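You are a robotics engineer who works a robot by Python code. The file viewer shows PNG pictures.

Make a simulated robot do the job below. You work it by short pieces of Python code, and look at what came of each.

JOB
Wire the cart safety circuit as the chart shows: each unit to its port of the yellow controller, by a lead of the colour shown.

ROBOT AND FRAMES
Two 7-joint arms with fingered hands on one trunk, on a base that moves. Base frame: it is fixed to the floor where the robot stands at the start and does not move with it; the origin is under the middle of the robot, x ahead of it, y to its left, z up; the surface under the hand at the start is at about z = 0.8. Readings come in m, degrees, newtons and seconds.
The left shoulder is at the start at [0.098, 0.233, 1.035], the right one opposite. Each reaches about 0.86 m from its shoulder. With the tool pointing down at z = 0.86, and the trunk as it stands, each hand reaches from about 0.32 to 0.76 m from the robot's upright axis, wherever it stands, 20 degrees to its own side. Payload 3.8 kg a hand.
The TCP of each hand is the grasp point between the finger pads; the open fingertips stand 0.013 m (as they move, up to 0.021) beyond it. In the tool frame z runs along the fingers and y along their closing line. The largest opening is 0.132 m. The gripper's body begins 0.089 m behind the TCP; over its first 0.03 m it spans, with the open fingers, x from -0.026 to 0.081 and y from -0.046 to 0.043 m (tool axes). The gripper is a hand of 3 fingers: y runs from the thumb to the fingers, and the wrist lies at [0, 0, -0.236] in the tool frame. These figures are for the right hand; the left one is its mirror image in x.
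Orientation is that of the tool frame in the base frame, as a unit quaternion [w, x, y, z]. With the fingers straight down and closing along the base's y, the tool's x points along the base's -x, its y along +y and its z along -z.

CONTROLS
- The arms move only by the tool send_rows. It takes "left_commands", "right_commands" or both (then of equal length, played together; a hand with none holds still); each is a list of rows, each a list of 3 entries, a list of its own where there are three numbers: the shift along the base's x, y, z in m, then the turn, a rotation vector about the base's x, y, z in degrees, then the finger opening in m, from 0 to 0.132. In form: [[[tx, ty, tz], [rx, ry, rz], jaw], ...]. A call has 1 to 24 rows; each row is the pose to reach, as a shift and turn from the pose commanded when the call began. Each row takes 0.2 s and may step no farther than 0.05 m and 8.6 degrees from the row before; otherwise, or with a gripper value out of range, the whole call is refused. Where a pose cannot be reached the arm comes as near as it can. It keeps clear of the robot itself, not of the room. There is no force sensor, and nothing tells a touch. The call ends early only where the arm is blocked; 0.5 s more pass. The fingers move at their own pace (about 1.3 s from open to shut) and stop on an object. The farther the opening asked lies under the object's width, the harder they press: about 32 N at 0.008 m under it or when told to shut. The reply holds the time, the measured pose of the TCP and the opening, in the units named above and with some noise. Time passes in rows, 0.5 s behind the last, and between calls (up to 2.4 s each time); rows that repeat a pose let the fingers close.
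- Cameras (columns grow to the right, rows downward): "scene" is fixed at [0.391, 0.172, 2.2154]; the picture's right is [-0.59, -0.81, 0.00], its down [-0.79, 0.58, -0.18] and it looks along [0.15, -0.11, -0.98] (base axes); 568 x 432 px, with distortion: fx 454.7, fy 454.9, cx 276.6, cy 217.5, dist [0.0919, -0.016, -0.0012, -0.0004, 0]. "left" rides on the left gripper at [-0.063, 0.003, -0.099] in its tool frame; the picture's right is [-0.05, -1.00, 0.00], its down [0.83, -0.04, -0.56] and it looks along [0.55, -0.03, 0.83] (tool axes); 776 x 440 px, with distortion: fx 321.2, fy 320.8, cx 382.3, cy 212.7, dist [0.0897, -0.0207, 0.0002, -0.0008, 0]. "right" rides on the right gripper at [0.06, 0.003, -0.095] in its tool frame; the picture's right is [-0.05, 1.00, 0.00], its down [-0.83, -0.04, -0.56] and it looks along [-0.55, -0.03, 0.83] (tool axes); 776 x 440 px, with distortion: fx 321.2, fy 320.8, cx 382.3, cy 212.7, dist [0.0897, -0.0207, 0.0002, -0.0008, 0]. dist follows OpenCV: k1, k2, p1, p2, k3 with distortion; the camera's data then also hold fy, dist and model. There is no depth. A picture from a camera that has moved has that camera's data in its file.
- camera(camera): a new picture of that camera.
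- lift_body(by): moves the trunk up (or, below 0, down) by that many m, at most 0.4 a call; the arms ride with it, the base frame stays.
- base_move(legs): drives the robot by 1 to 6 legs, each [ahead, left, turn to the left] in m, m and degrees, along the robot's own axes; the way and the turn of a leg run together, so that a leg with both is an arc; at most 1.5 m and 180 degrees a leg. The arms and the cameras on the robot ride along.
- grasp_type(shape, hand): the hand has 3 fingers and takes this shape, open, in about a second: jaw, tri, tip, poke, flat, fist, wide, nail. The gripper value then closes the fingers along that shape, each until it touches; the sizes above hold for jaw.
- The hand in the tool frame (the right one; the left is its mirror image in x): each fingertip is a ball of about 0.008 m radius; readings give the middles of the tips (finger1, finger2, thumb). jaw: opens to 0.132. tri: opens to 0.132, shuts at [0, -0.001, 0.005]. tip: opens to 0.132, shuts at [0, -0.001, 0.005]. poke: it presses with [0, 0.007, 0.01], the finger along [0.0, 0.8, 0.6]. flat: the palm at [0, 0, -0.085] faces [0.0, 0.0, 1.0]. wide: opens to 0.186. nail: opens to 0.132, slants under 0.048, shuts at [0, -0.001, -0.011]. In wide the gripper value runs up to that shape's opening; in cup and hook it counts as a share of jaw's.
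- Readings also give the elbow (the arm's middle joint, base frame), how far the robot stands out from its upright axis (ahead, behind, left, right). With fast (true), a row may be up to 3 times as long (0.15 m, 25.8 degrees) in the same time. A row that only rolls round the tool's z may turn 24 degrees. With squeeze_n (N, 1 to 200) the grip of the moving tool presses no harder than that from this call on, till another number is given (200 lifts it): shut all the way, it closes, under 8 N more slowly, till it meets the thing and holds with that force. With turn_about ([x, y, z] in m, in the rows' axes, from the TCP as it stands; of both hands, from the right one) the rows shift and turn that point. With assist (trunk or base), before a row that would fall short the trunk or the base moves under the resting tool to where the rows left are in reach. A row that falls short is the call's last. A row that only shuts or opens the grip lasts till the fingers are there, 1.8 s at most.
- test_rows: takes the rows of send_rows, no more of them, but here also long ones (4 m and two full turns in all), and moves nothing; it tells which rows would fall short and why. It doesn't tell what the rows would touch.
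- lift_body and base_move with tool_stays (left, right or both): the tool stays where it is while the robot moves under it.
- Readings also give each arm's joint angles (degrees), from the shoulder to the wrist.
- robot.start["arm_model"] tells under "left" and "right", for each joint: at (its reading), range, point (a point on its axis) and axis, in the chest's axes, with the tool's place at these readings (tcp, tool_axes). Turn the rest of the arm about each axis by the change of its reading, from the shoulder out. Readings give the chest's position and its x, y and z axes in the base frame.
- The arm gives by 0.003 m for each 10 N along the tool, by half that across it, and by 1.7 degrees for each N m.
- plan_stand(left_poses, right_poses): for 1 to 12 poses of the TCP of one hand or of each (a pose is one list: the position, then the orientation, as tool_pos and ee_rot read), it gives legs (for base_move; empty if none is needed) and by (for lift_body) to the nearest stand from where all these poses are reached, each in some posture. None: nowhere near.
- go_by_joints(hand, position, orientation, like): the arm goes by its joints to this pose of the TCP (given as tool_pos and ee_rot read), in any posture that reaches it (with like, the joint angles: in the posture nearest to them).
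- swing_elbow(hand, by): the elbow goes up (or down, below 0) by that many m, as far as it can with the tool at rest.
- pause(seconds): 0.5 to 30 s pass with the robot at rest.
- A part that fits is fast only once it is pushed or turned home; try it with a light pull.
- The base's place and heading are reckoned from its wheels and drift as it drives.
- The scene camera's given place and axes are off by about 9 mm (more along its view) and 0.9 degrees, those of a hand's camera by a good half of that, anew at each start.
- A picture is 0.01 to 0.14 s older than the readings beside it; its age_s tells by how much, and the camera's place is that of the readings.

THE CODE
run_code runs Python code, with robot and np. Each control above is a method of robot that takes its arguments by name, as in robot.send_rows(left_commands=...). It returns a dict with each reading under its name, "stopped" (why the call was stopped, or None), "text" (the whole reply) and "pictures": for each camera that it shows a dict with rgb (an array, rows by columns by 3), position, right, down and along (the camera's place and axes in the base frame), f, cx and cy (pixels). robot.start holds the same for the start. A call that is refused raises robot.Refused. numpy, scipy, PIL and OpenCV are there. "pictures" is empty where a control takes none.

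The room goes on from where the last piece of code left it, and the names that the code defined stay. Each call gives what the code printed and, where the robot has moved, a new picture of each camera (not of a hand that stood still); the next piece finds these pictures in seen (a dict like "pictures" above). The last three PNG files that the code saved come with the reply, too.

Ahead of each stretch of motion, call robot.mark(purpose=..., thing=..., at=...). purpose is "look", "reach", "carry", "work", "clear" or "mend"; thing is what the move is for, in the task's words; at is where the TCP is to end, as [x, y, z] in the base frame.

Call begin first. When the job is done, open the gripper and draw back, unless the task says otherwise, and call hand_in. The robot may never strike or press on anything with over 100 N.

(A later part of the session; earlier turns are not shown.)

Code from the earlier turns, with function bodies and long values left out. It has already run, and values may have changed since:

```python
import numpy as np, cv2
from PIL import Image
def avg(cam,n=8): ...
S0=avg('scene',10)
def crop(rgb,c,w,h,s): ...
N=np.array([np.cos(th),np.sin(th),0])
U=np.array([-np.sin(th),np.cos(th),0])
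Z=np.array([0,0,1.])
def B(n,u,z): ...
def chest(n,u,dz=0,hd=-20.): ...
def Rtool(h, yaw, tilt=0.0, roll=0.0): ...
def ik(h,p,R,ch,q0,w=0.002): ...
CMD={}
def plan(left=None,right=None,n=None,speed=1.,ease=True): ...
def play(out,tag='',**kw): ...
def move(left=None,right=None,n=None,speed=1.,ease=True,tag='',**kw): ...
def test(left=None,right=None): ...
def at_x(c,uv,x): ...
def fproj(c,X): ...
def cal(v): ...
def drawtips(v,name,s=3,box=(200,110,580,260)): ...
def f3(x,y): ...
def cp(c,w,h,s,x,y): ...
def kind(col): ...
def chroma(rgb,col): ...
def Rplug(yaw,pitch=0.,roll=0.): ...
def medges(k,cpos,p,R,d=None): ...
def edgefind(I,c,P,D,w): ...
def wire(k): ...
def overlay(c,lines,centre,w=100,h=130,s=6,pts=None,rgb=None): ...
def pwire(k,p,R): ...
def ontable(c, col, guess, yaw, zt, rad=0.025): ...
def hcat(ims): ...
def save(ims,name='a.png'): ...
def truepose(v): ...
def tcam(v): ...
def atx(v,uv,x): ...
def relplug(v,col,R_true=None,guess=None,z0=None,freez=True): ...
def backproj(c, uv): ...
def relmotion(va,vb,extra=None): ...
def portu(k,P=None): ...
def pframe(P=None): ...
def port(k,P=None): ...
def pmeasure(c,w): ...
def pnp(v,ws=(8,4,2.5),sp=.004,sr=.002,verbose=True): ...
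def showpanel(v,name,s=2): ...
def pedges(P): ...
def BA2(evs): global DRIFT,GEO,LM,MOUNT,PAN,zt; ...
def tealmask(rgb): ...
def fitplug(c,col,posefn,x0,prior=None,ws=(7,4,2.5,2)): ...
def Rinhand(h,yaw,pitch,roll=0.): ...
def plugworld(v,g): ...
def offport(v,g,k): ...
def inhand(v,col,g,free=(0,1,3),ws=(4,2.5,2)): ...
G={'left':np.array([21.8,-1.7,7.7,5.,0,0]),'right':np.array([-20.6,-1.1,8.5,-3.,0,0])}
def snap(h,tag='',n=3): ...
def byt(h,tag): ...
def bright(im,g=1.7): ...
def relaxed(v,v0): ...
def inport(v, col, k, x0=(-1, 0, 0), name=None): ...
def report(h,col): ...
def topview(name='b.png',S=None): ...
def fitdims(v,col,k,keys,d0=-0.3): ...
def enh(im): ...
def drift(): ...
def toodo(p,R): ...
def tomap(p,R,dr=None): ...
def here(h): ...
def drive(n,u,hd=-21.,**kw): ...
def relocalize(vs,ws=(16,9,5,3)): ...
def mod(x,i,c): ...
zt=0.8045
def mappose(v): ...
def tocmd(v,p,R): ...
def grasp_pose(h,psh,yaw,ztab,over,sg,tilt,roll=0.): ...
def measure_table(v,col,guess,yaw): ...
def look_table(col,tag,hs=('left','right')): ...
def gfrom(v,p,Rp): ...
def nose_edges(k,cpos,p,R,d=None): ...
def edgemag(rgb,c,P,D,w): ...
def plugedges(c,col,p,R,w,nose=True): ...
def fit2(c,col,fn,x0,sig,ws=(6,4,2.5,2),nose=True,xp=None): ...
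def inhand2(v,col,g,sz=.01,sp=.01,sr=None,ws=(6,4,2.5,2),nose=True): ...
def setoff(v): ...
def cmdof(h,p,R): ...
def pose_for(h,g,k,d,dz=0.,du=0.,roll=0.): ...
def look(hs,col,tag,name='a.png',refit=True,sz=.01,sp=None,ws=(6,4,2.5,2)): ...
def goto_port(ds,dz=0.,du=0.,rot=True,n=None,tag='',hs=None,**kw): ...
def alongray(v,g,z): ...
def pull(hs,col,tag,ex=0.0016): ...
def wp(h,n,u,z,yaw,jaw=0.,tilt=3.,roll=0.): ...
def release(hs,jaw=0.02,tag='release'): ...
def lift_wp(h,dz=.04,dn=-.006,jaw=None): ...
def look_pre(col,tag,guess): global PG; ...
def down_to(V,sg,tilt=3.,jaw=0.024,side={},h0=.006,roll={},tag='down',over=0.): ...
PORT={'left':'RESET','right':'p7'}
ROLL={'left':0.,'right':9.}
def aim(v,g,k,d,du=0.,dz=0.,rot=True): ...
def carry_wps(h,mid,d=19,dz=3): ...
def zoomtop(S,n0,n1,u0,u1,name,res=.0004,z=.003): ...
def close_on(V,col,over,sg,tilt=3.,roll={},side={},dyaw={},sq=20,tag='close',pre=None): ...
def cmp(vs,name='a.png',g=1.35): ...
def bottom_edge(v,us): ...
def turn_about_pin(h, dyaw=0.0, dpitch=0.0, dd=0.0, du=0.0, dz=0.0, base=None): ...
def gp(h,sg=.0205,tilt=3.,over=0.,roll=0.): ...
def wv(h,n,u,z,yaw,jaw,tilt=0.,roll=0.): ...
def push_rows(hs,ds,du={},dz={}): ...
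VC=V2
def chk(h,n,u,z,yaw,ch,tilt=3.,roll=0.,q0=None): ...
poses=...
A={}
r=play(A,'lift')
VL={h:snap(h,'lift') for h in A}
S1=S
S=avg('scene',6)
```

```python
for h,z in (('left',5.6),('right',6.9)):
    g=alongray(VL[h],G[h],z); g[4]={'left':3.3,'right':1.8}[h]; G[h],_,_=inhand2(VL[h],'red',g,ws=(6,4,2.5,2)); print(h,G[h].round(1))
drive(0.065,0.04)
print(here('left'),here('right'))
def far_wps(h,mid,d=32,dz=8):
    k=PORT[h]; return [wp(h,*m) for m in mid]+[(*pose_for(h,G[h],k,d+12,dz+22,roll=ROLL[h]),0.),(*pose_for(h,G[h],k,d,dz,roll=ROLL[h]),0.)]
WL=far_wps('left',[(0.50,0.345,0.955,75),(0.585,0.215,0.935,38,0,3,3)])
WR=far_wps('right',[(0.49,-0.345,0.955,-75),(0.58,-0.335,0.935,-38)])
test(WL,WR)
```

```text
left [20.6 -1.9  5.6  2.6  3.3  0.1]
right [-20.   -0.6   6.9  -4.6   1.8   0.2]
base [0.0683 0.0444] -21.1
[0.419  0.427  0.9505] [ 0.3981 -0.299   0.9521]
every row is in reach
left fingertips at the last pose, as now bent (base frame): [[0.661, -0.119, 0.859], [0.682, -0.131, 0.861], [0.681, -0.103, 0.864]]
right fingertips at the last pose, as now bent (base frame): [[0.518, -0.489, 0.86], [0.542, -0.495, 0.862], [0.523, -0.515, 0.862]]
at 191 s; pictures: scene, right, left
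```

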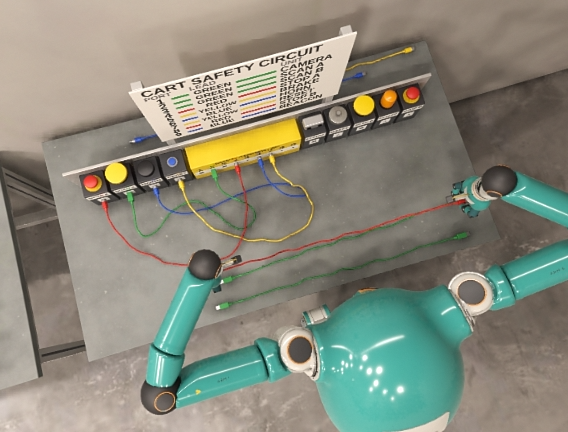

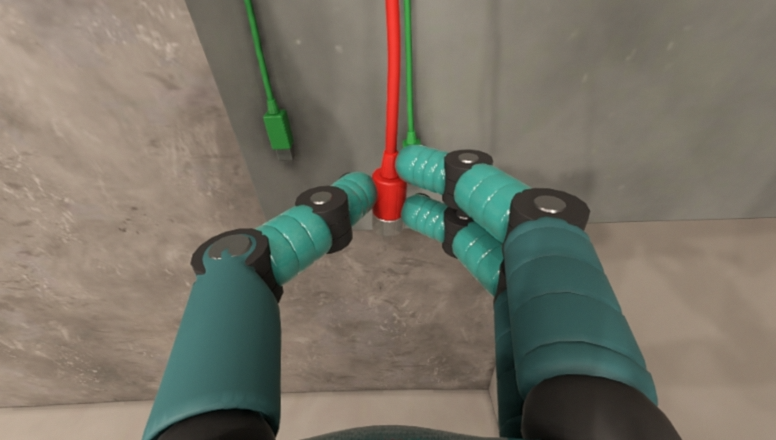

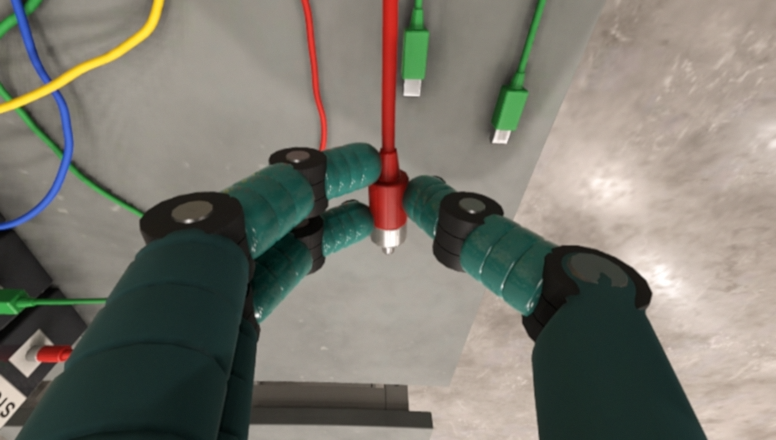

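```python
A=plan(WL,WR,speed=.8)
print([round(float(np.linalg.norm(a[0]-b[0])),3) for a,b in zip(A['left'],A['right'])])
r=play(A,'carry'); print(r['left_fingertips'],r['right_fingertips'])
vs=[snap(h,'reloc') for h in ('left','right')]
relocalize(vs)
V={}
look(('left','right'),'red','carry')
```

```text
[0.723, 0.716, 0.705, 0.685, 0.661, 0.638, 0.614, 0.591, 0.569, 0.547, 0.525, 0.502, 0.48, 0.459, 0.44, 0.425, 0.415, 0.416]
carry left rows 18 cmd [0.6749 0.1234 0.8671] read [0.6748 0.1207 0.8651] open 0.01 q [124.  43. -76.  74.  90. -99. -35.]
carry right rows 18 cmd [ 0.6675 -0.2929  0.8681] read [ 0.6674 -0.2934  0.8652] open 0.0085 q [106.  75. -60.  83.  91. -95. -62.]
[[-0.0121, 0.0095, 0.0046], [0.0115, 0.0118, 0.004], [0.0005, -0.0139, 0.0042]] [[0.0124, 0.0113, 0.0057], [-0.0117, 0.0136, 0.0045], [0.0, -0.0127, 0.0035]]
drift [-4.4 -3.4  7.8  0.   0.1  1.2 -0.1 -0.2 -0.1] [85, 140] med 0.11
   left 85 g [20.4 -2.5  5.6  4.5  3.3  0.1] res 0.38 OFF PORT [-33.7  -2.4   7.1   2.3   0.1   9.1] | free z,pitch [8.  1.8] [0.8 1.6] | tool-cmd [ 0.6 -2.8 -1. ]
   right 140 g [-19.9  -0.8   6.9  -4.8   1.8   0.2] res 0.26 OFF PORT [-30.8  -0.5   7.5   0.4  -0.2  -0.1] | free z,pitch [10.2  2.9] [0.8 1.5] | tool-cmd [ 0.2 -0.1 -0.4]
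at 195 s; pictures: scene, right, left, a.png
```

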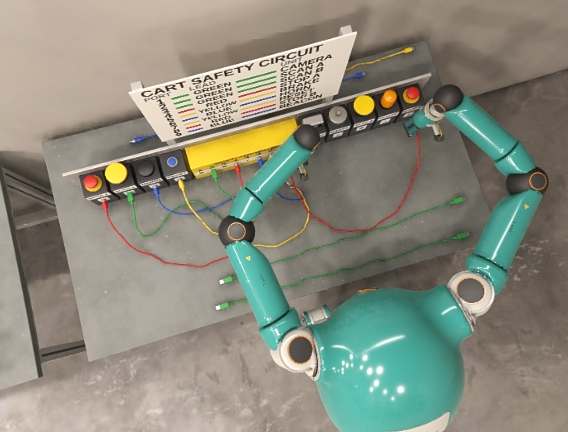

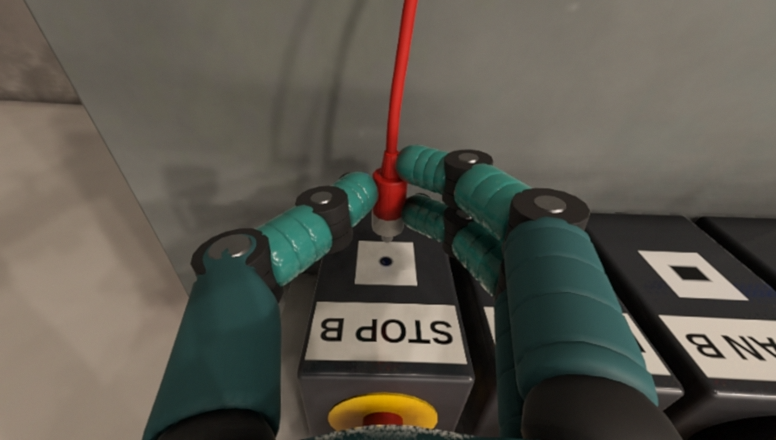

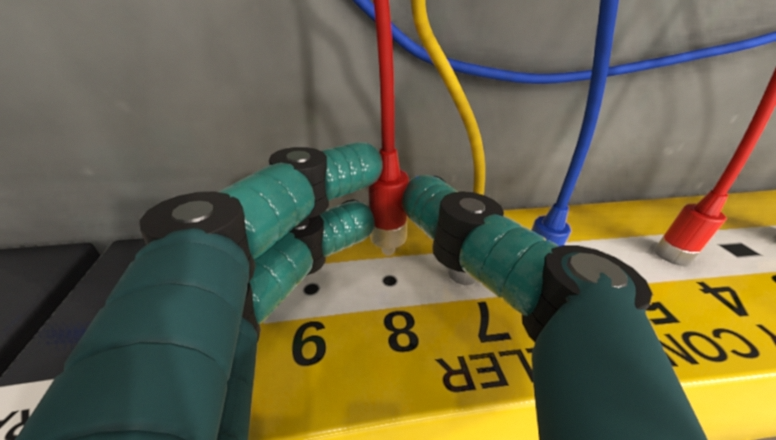

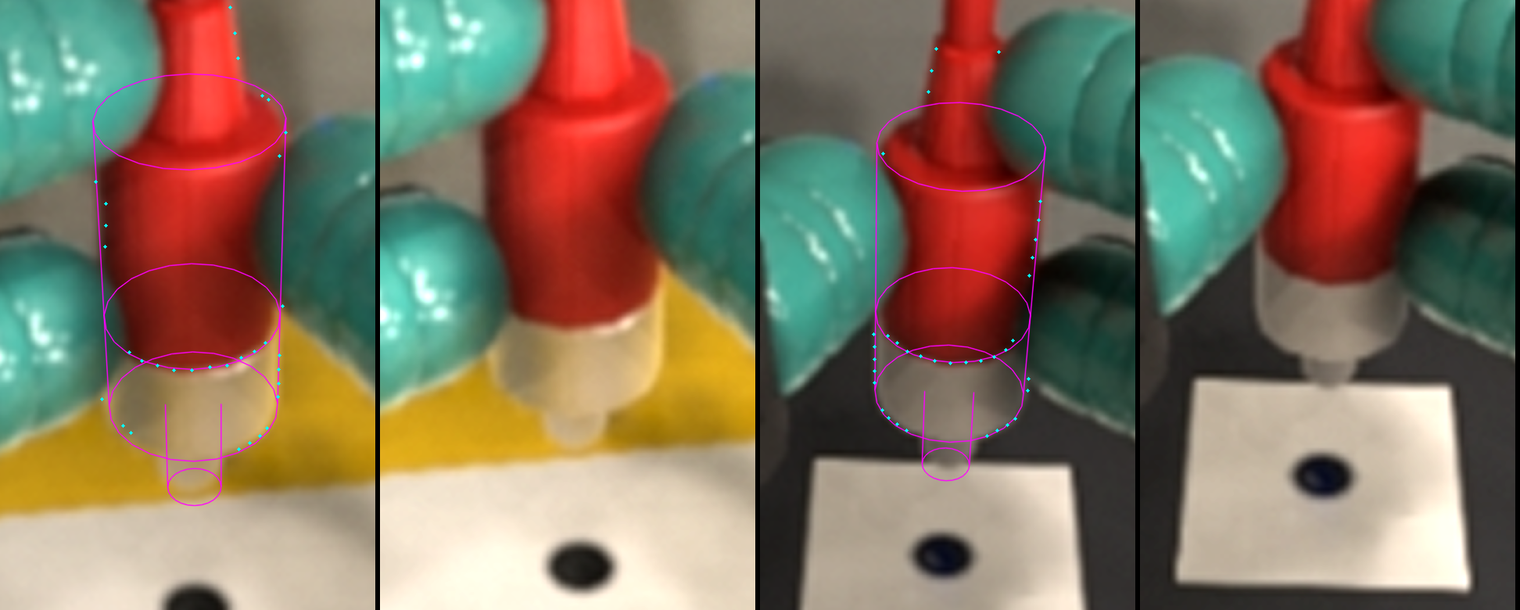

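```python
def setg(h,col,z,pt,ws=(3,2)):
    g=alongray(V[h],G[h],z); g[4]=pt; g,im,info=inhand2(V[h],col,g,ws=ws); G[h]=g; print(h,g.round(1),offport(V[h],g,PORT[h]).round(1))
setg('left','red',6.1,2.8); setg('right','red',7.8,1.8)
G['left'][[1,3]]=[-2.1,3.4]
robot.mark(purpose='work',thing='second red lead plugs into port 8 and STOP B',at=[float(x) for x in aim(V['right'],G['right'],'STOPB',0)[0]])
goto_port([18,10.6],n=3,tag='mouth')
look(('left','right'),'red','mouth')
```

```text
left [20.7 -2.6  6.1  4.5  2.8  0.1] [-33.4  -2.3   6.6   2.4  -0.4   9.1]
right [-20.6  -1.    7.8  -5.3   1.8   0.2] [-30.   -0.6   6.6  -0.1  -0.2  -0.1]
mouth left rows 3 cmd [0.6977 0.126  0.8604] read [0.697  0.1249 0.8598] open 0.01 q [123.  41. -77.  68.  89. -98. -40.]
mouth right rows 3 cmd [ 0.6869 -0.2928  0.8614] read [ 0.6866 -0.2939  0.8595] open 0.0085 q [106.  72. -61.  78.  90. -95. -65.]
{'left': [[-0.0121, 0.0095, 0.0046], [0.0115, 0.0118, 0.004], [0.0005, -0.0139, 0.0042]], 'right': [[0.0124, 0.0113, 0.0057], [-0.0117, 0.0136, 0.0045], [0.0, -0.0127, 0.0035]]}
   left 81 g [20.7 -2.5  6.1  4.8  2.8  0.1] res 0.35 OFF PORT [-12.3   1.4   1.    1.6   0.3   8.9] | free z,pitch [6.6 2.9] [0.8 1.5] | tool-cmd [-1.2 -1.9 -0.1]
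   right 109 g [-20.7  -1.    7.8  -5.7   1.8   0.2] res 0.27 OFF PORT [-11.9  -0.2   0.5  -0.5  -0.2  -0.1] | free z,pitch [9.5 0.5] [0.8 1.8] | tool-cmd [-1.1 -0.1  0.1]
at 196 s; pictures: scene, right, left, a.png
```

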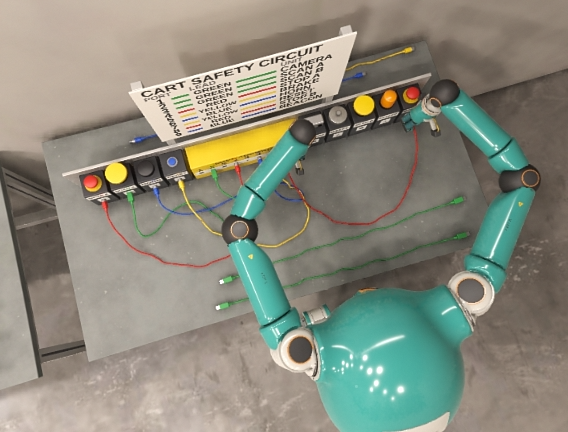

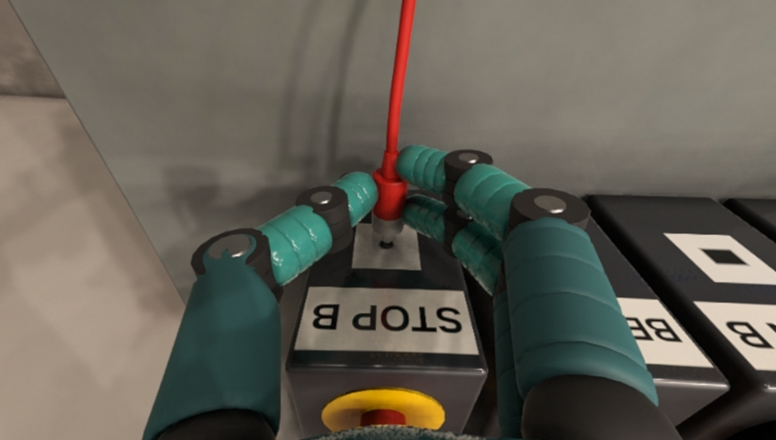

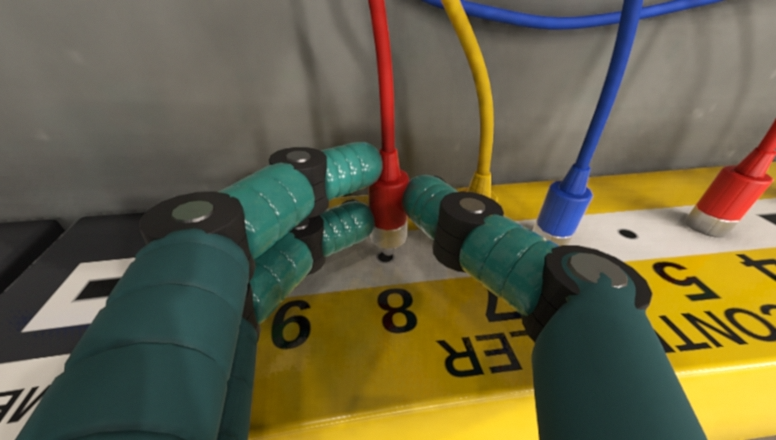

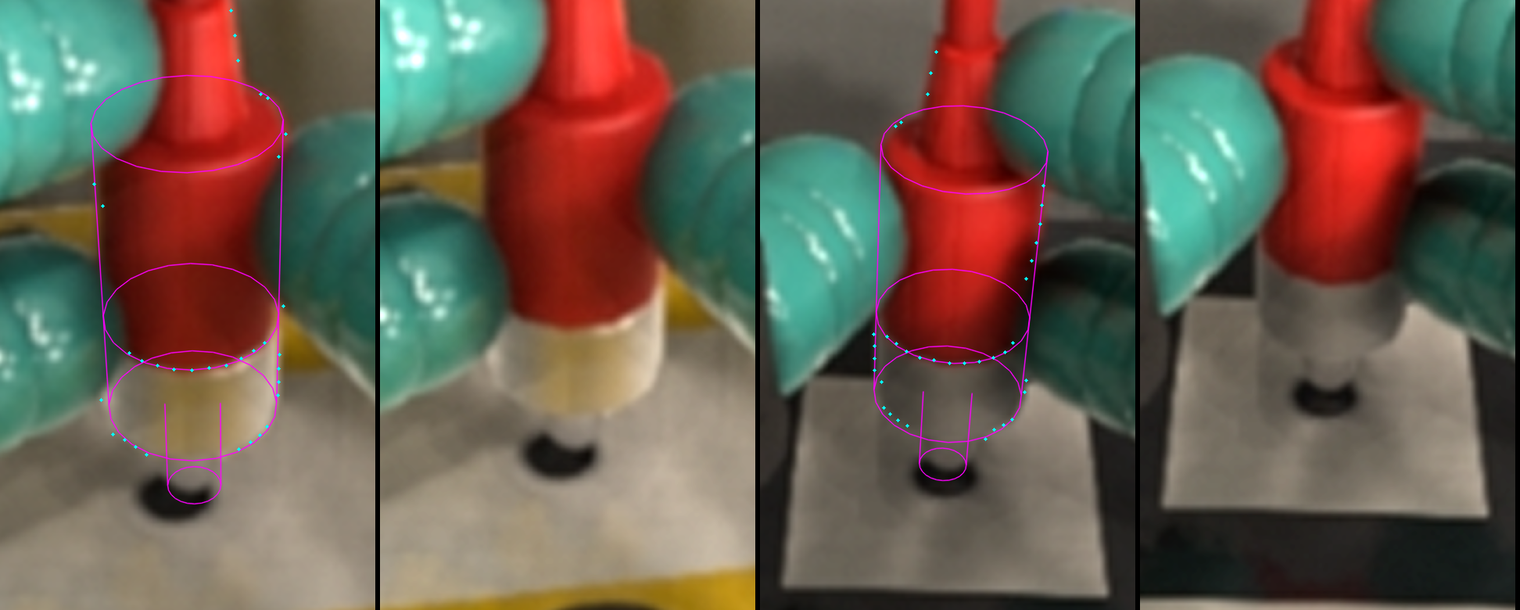

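```python
G['left'][[1,3]]=[-2.25,3.8]
NEU=dict(V)
r=play(push_rows(('left','right'),(10.8,9,6.5,4.,2.),du={'left':0.,'right':0.},dz={'left':.2,'right':.1}),'in',squeeze_n=10); print(r['left_fingertips'],r['right_fingertips'])
look(('left','right'),'red','in')
```

```text
in left rows 5 cmd [0.708  0.1246 0.8597] read [0.7036 0.1222 0.8586] open 0.0088 q [123.  39. -77.  65.  88. -98. -42.]
in right rows 5 cmd [ 0.6968 -0.2929  0.861 ] read [ 0.6927 -0.2938  0.8596] open 0.008 q [106.  71. -61.  75.  89. -95. -66.]
[[-0.0116, 0.0105, 0.0059], [0.0125, 0.011, 0.0042], [0.0005, -0.0139, 0.0042]] [[0.0124, 0.0113, 0.0057], [-0.0117, 0.0136, 0.0045], [0.0, -0.0127, 0.0035]]
   left 77 g [19.7 -2.8  6.1  5.2  2.8  0.1] res 0.29 OFF PORT [-5.6 -0.3  0.3  1.6  0.2  9. ] | free z,pitch [7.1 3.6] [0.7 1.3] | tool-cmd [-3.9 -2.5  0. ]
   right 99 g [-20.1  -0.9   7.8  -6.    1.8   0.2] res 0.21 OFF PORT [-5.4  0.3  0.1 -0.8 -0.2  0. ] | free z,pitch [9.  3.6] [0.8 1.5] | tool-cmd [-3.8  0.1  0.2]
at 198 s; pictures: scene, right, left, a.png
```

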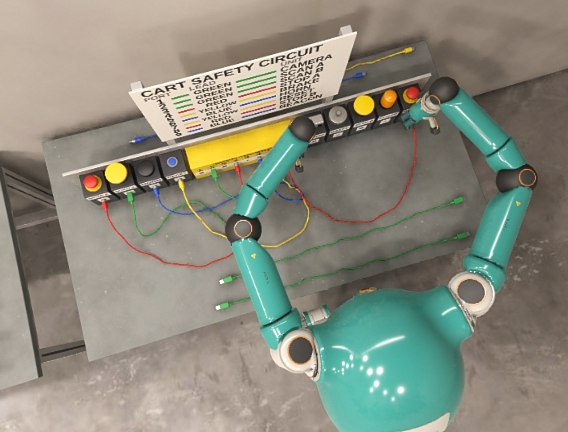

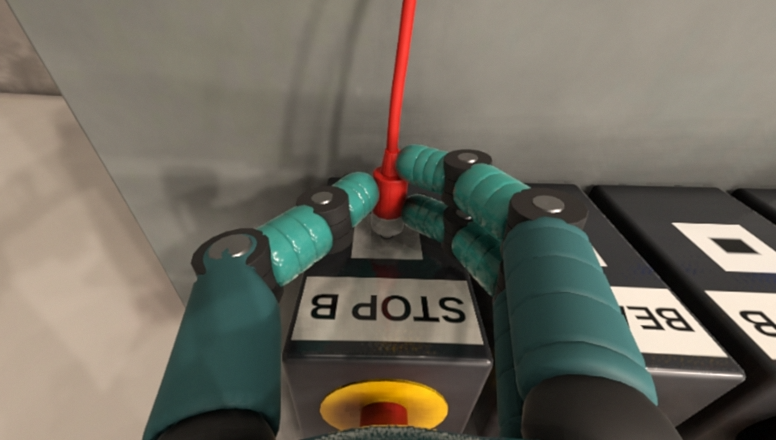

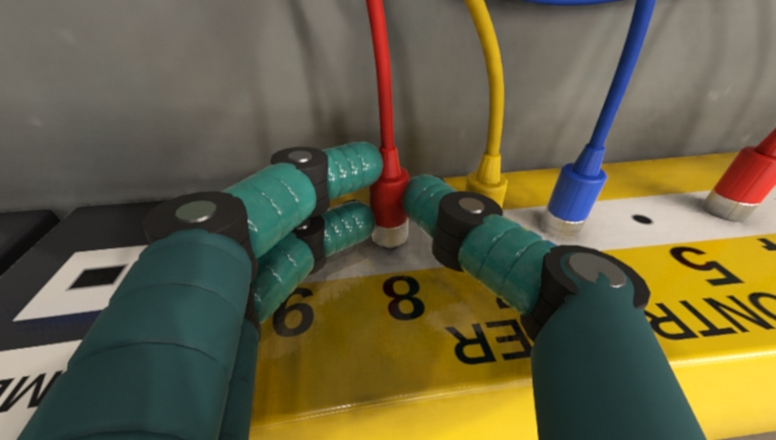

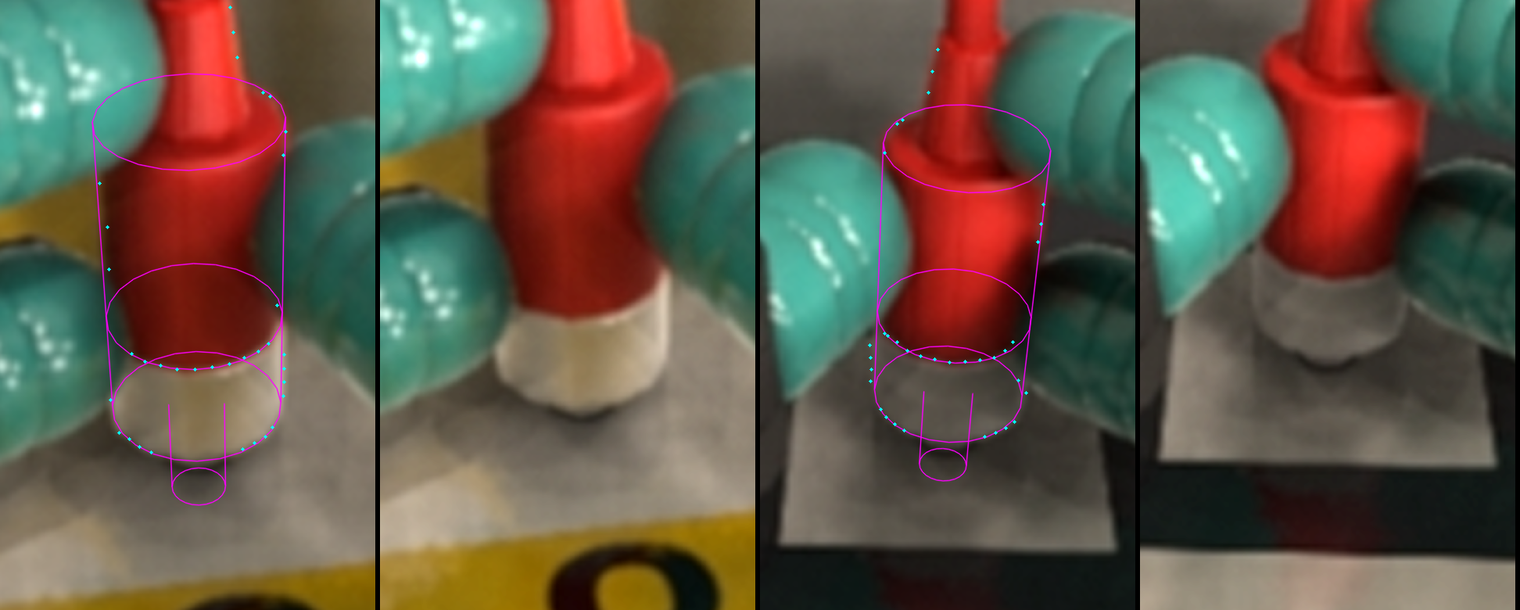

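```python
def press(corr,dds=(.5,1.6,3.2,5.,6.8,7.8),sq=19):
    W={}
    for h,(dy,dp,du,dz) in corr.items():
        W[h]=[turn_about_pin(h,dy*k,dp*k,dd,du*k,dz*k) for dd,k in zip(dds,[.5]+[1.]*9)]
    r=play(W,'press',squeeze_n=sq); print({h:r[h+'_fingertips'] for h in W}); return r
press({'left':(-1.,-.8,.2,.3),'right':(.6,-1.2,-.1,.3)})
look(('left','right'),'red','push',ws=(4,3,2))
```

```text
press left rows 6 cmd [0.7159 0.1251 0.8603] read [0.7096 0.1228 0.8609] open 0.0088 q [124.  38. -77.  60.  88. -99. -46.]
press right rows 6 cmd [ 0.7047 -0.2934  0.8619] read [ 0.6985 -0.2939  0.8598] open 0.008 q [108.  68. -61.  70.  89. -96. -69.]
{'left': [[-0.0126, 0.0104, 0.0053], [0.0125, 0.011, 0.0042], [-0.0005, -0.0129, 0.0026]], 'right': [[0.0119, 0.0111, 0.0051], [-0.0117, 0.0136, 0.0045], [-0.0001, -0.0101, 0.0042]]}
   left 77 g [19.4 -2.7  6.1  5.9  2.8  0.1] res 0.46 OFF PORT [-0.5  0.3  1.   1.6 -0.8  9.3] | free z,pitch [7.9 2.4] [0.8 1.7] | tool-cmd [-6.1 -2.3  0.5]
   right 91 g [-19.5  -0.8   7.8  -6.3   1.8   0.2] res 0.29 OFF PORT [-0.3 -0.5  0.8 -0.5 -1.5  0.1] | free z,pitch [9.1 2.7] [0.9 1.9] | tool-cmd [-6.1 -0.6  0.5]
at 199 s; pictures: scene, right, left, a.png
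```

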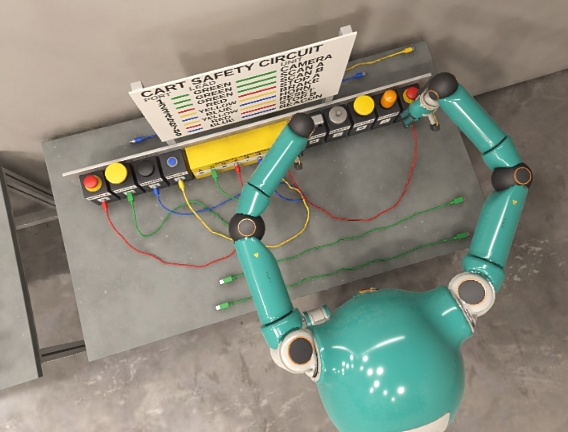

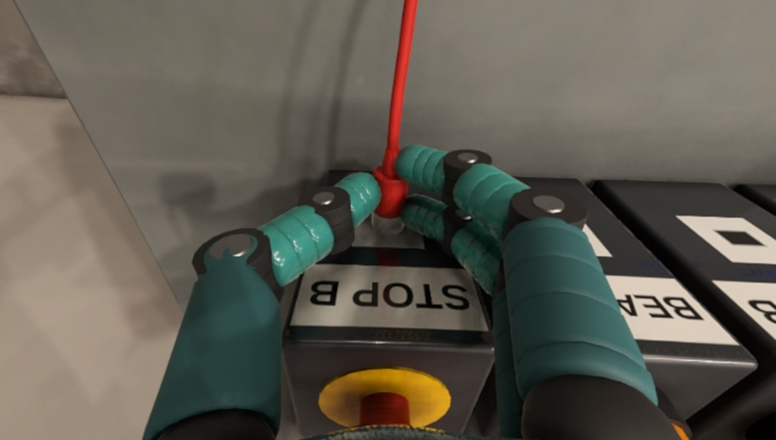

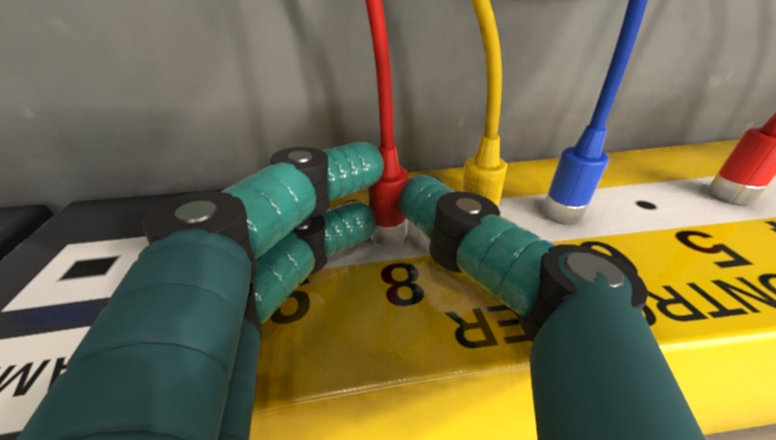

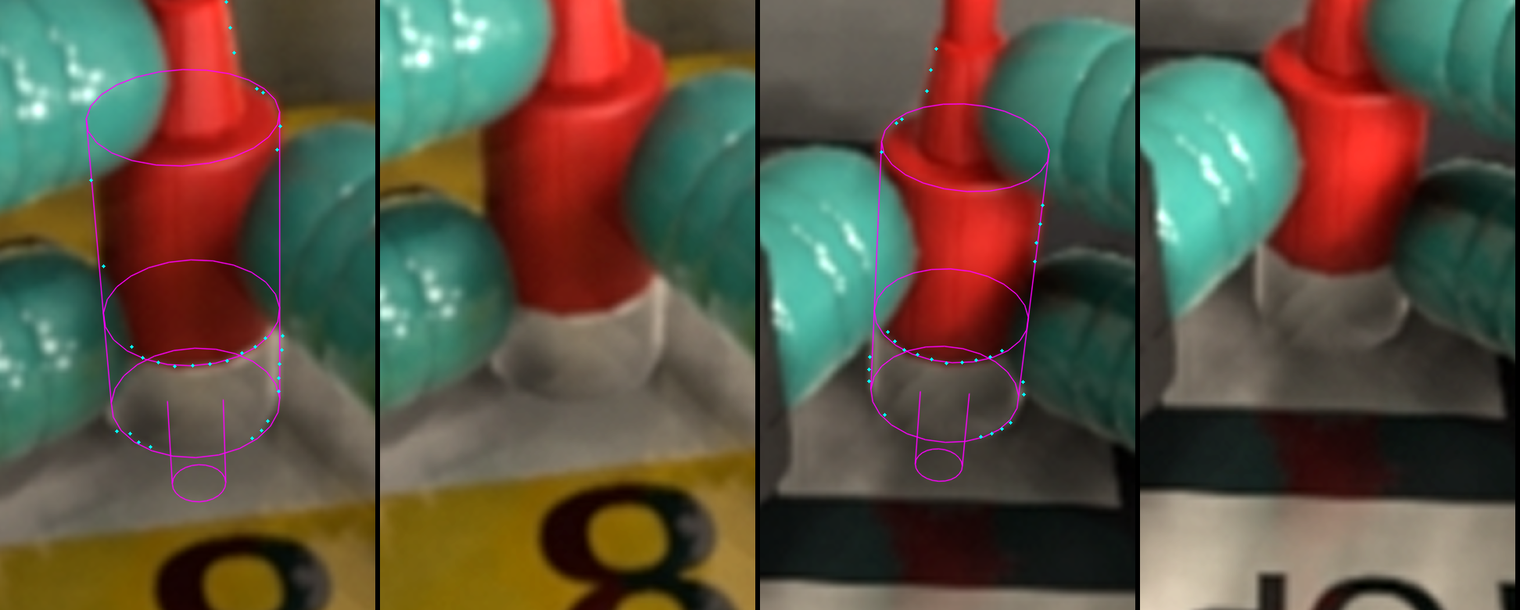

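```python
pull(('left','right'),'red','pull')
S=topview('b.png')
```

```text
pull left rows 2 cmd [0.7093 0.1247 0.861 ] read [0.7081 0.1234 0.8601] open 0.0088 q [124.  39. -76.  63.  88. -98. -44.]
pull right rows 2 cmd [ 0.6981 -0.2938  0.8622] read [ 0.6979 -0.2938  0.8598] open 0.008 q [107.  69. -61.  72.  89. -96. -68.]
   left 78 g [20.2 -2.5  6.1  5.   2.8  0.1] res 0.40 OFF PORT [-0.5  0.2  0.8  0.7 -0.3  9.1] | free z,pitch [8.  2.3] [0.8 1.7] | tool-cmd [-0.4 -1.7 -0.5]
   right 88 g [-20.   -1.    7.8  -6.5   1.8   0.2] res 0.34 OFF PORT [-0.3 -0.3  0.8 -0.7 -1.2  0.1] | free z,pitch [8.9 4. ] [0.9 2. ] | tool-cmd [0.  0.2 0.1]
   pull left [ 0.8  0.2 -0.4]
   pull right [ 1.1  0.3 -0.1]
at 200 s; pictures: scene, a.png, b.png
```

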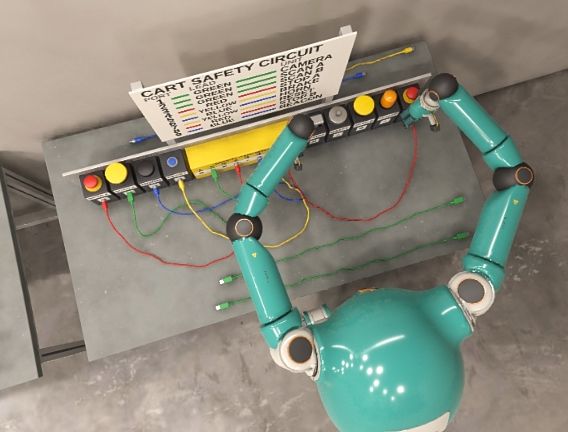

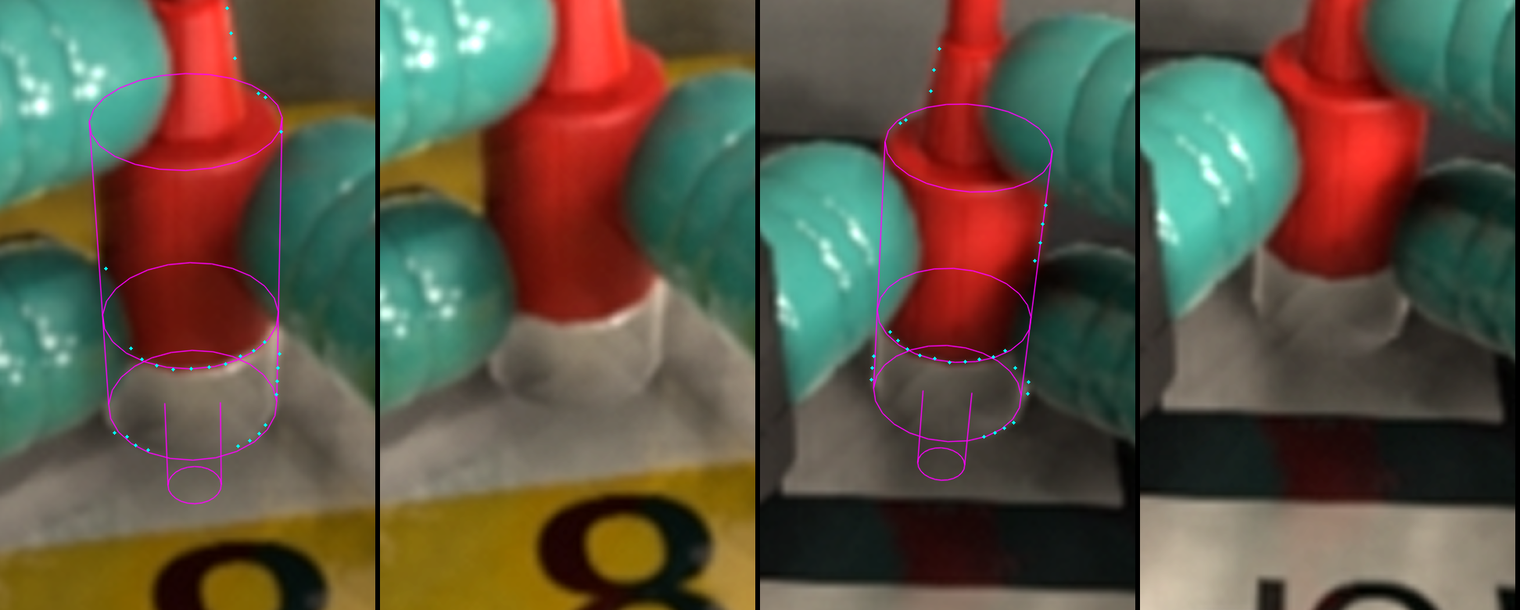

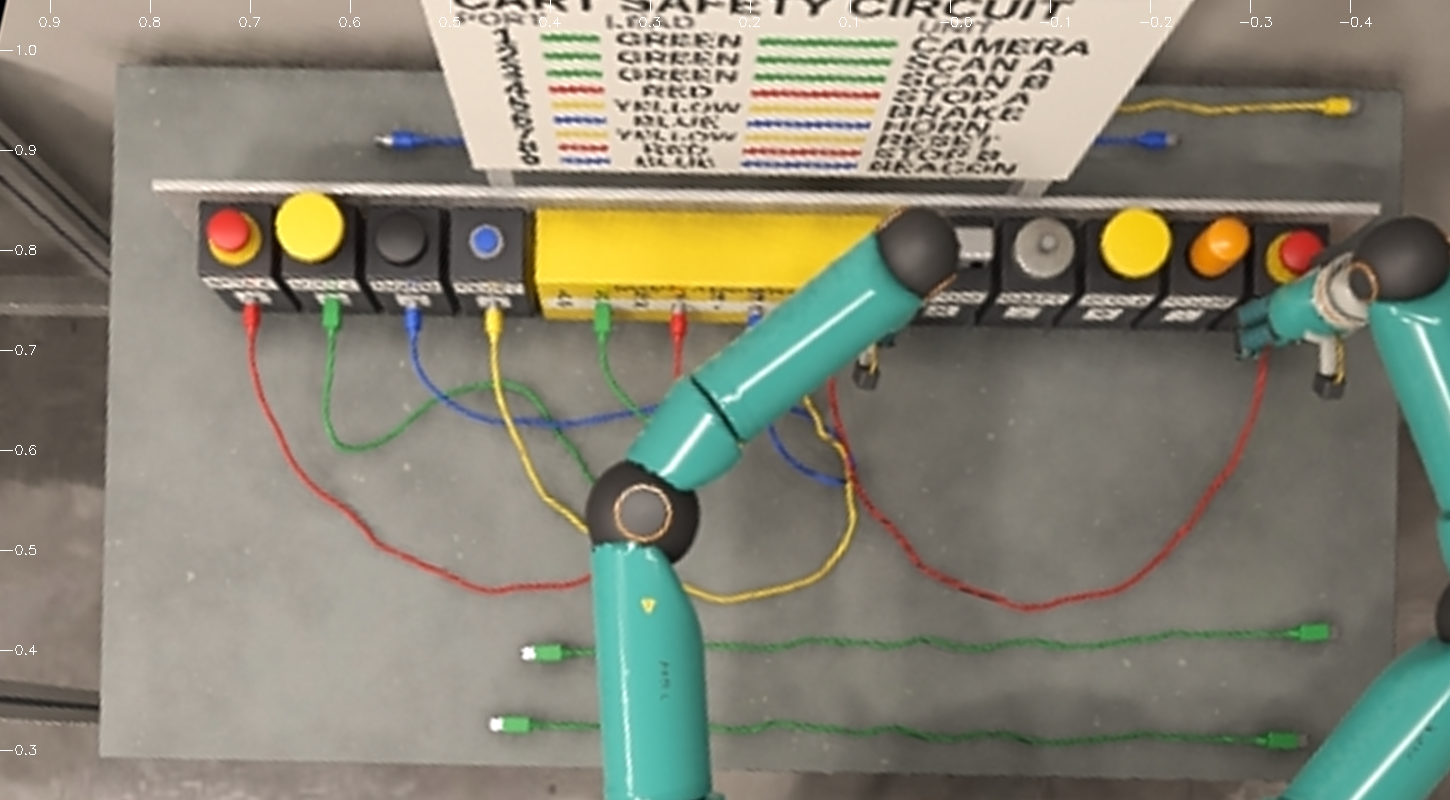

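```python
WL=[lift_wp('left',.04,-.006,0.0175),wp('left',0.56,0.26,0.925,42,0.024),wp('left',0.398,0.380,0.868,90,0.024)]
WR=[lift_wp('right',.04,-.006,0.021),wp('right',0.56,-0.315,0.92,-42,0.024),wp('right',0.418,-0.335,0.868,-89,0.024)]
test(WL,WR)
robot.mark(purpose='clear',thing='red lead plugs in port 8 and STOP B',at=[float(x) for x in lift_wp('right')[0]])
release(('left','right'),{'left':0.0175,'right':0.02})
WL[0]=lift_wp('left',.04,-.006,0.0175); WR[0]=lift_wp('right',.04,-.006,0.021)
robot.mark(purpose='reach',thing='second green lead, both plugs',at=[float(x) for x in WR[-1][0]])
r=move(left=WL,right=WR,speed=.9,tag='pre')
V=look_pre('green','pre',{'left':(B(0.397,0.403,zt+.007),90),'right':(B(0.418,-0.358,zt+.007),-89)})
```

```text
every row is in reach
left fingertips at the last pose, as now bent (base frame): [[0.513, 0.206, 0.861], [0.522, 0.228, 0.863], [0.496, 0.225, 0.864]]
right fingertips at the last pose, as now bent (base frame): [[0.292, -0.449, 0.86], [0.286, -0.472, 0.862], [0.267, -0.453, 0.862]]
release left rows 2 cmd [0.7101 0.1249 0.8606] read [0.7093 0.1237 0.8576] open 0.0184 q [123.  38. -76.  62.  88. -98. -44.]
release right rows 2 cmd [ 0.6992 -0.2935  0.8621] read [ 0.6989 -0.2941  0.8593] open 0.0209 q [107.  69. -61.  72.  89. -96. -68.]
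pre left rows 16 cmd [0.4024 0.3821 0.868 ] read [0.403  0.3797 0.8664] open 0.0219 q [109. 117. -69. 142. 107. -86.  52.]
pre right rows 16 cmd [ 0.4178 -0.333   0.868 ] read [ 0.4182 -0.3339  0.8656] open 0.0235 q [ 98. 118. -61. 134. 106. -84.  42.]
  left on table [395.5 414.7 811.3] 91.8 free [395.8 412.4 814.7  91.6] tool [398.6 377.9 867.6]
  right on table [ 418.6 -370.5  811.3] -88.4 free [ 418.6 -369.2  813.1  -88.5] tool [ 419.3 -334.5  867.2]
at 205 s; pictures: scene, right, left, a.png
```

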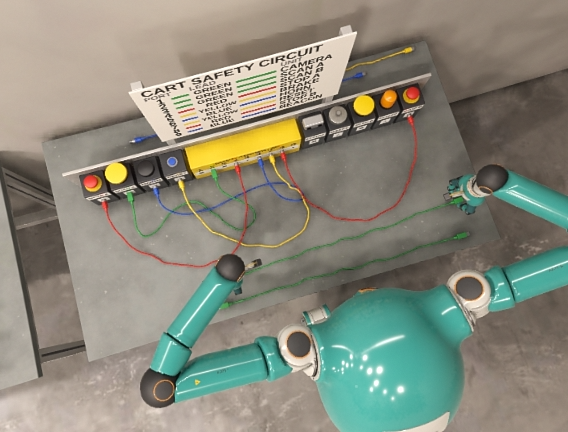

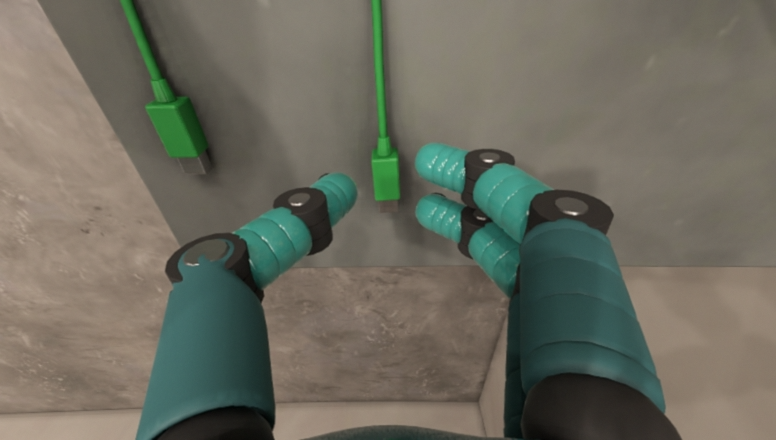

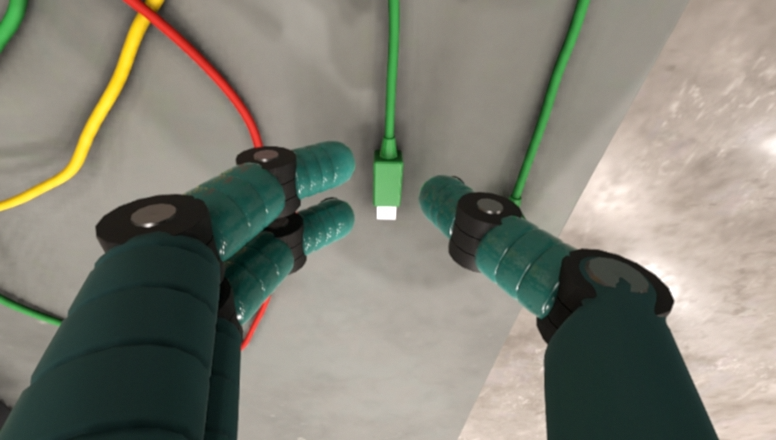

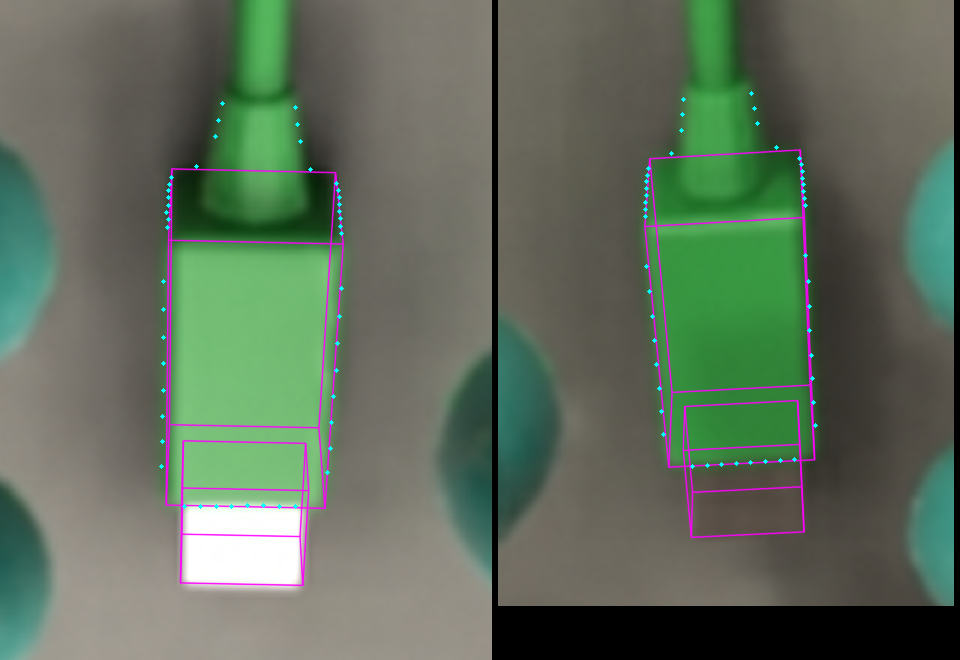

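```python
r=down_to(V,0.0203,3.,0.024,h0=.007,roll={'left':2.})
V=look_table('green','tab')
```

```text
down left rows 3 cmd [0.4007 0.3983 0.8255] read [0.4004 0.3953 0.8252] open 0.0219 q [103. 117. -74. 141. 101. -80.  52.]
down right rows 3 cmd [ 0.417  -0.3484  0.8259] read [ 0.4165 -0.3496  0.8232] open 0.0235 q [ 92. 119. -66. 134. 101. -76.  38.]
  left on table [396.  413.2 811.3] 91.8 free [395.9 413.6 810.8  91.6] tool [397.  393.7 824.4]
  right on table [ 417.5 -369.8  811.3] -88.4 free [ 417.5 -369.5  811.8  -88.5] tool [ 416.1 -349.8  823.8]
at 206 s; pictures: scene, right, left, a.png
```

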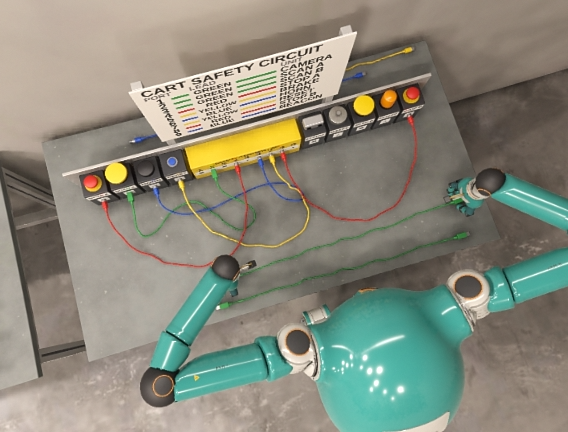

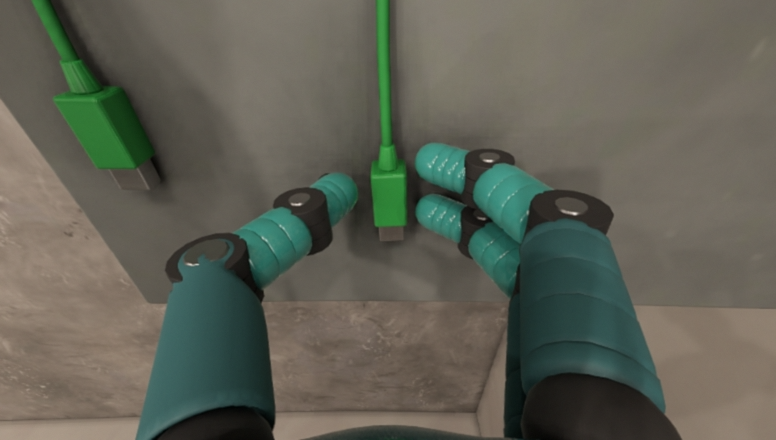

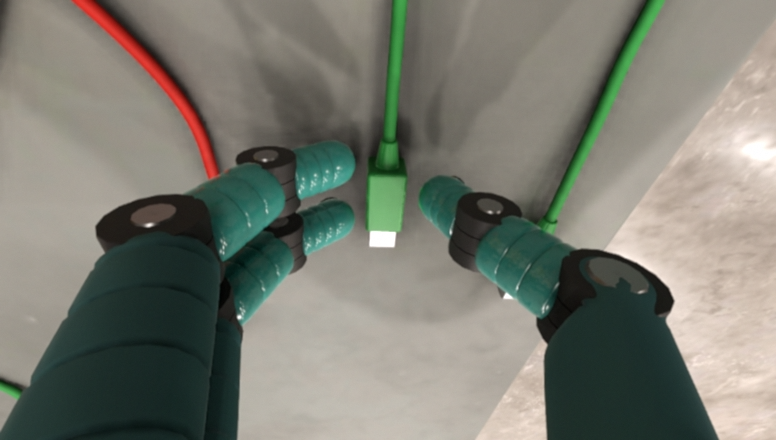

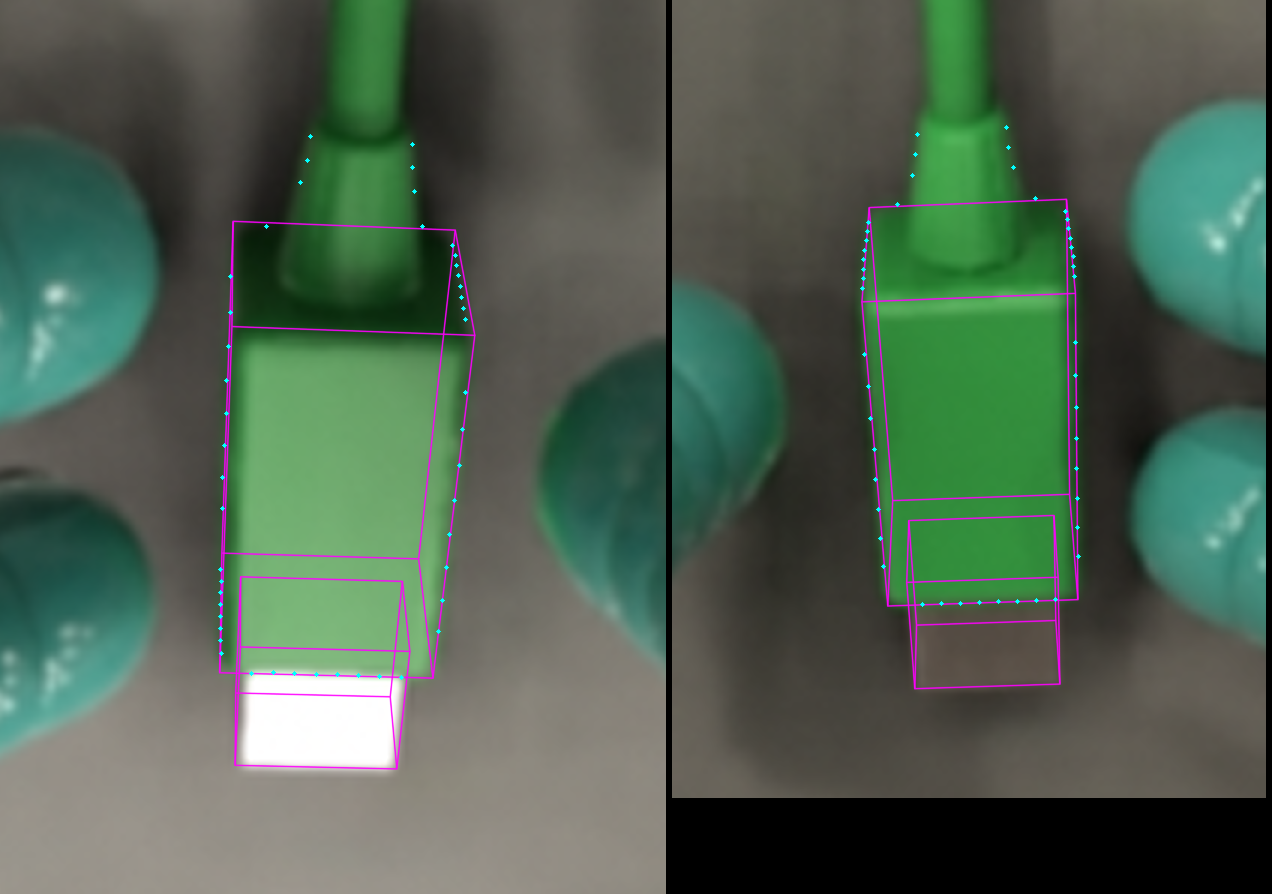

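```python
V2=close_on(V,'green',{'left':.0012,'right':.002},0.0203,3.,roll={'left':2.},sq=10); VC=V2
```

```text
close left rows 4 cmd [0.401  0.3973 0.8181] read [0.4003 0.3947 0.8165] open 0.007 q [102. 117. -74. 141. 100. -78.  52.]
close right rows 4 cmd [ 0.4183 -0.3479  0.8182] read [ 0.4162 -0.3497  0.8164] open 0.0095 q [ 91. 118. -67. 135.  99. -75.  39.]
  left [[-0.0122, 0.0124, 0.005], [0.0126, 0.0152, 0.0061], [0.0003, -0.0117, 0.0048]] expected [19.6  1.4  6.6 -0.1  3.1 -2.2] fit [20.7 -0.4  6.6  5.1  3.1  3.5] free z [20.2  5.9] 0.9 tool z 816.9 read z 0.8165 tool-cmd [-1.1 -1.9 -1.1] before [ 0.7 -2.5 -1.2]
  right [[0.0123, 0.0107, 0.0056], [-0.0119, 0.014, 0.0051], [0.0003, -0.0123, 0.0038]] expected [-19.3  -1.    7.4  -0.2   2.7  -0.2] fit [-21.   -0.8   7.4  -3.8   2.7  -2.8] free z [-19.4   5.4] 0.7 tool z 817.6 read z 0.8164 tool-cmd [-0.6 -0.3 -0.6] before [-1.1  0.6 -2.1]
at 208 s; pictures: scene, right, left, a.png
```

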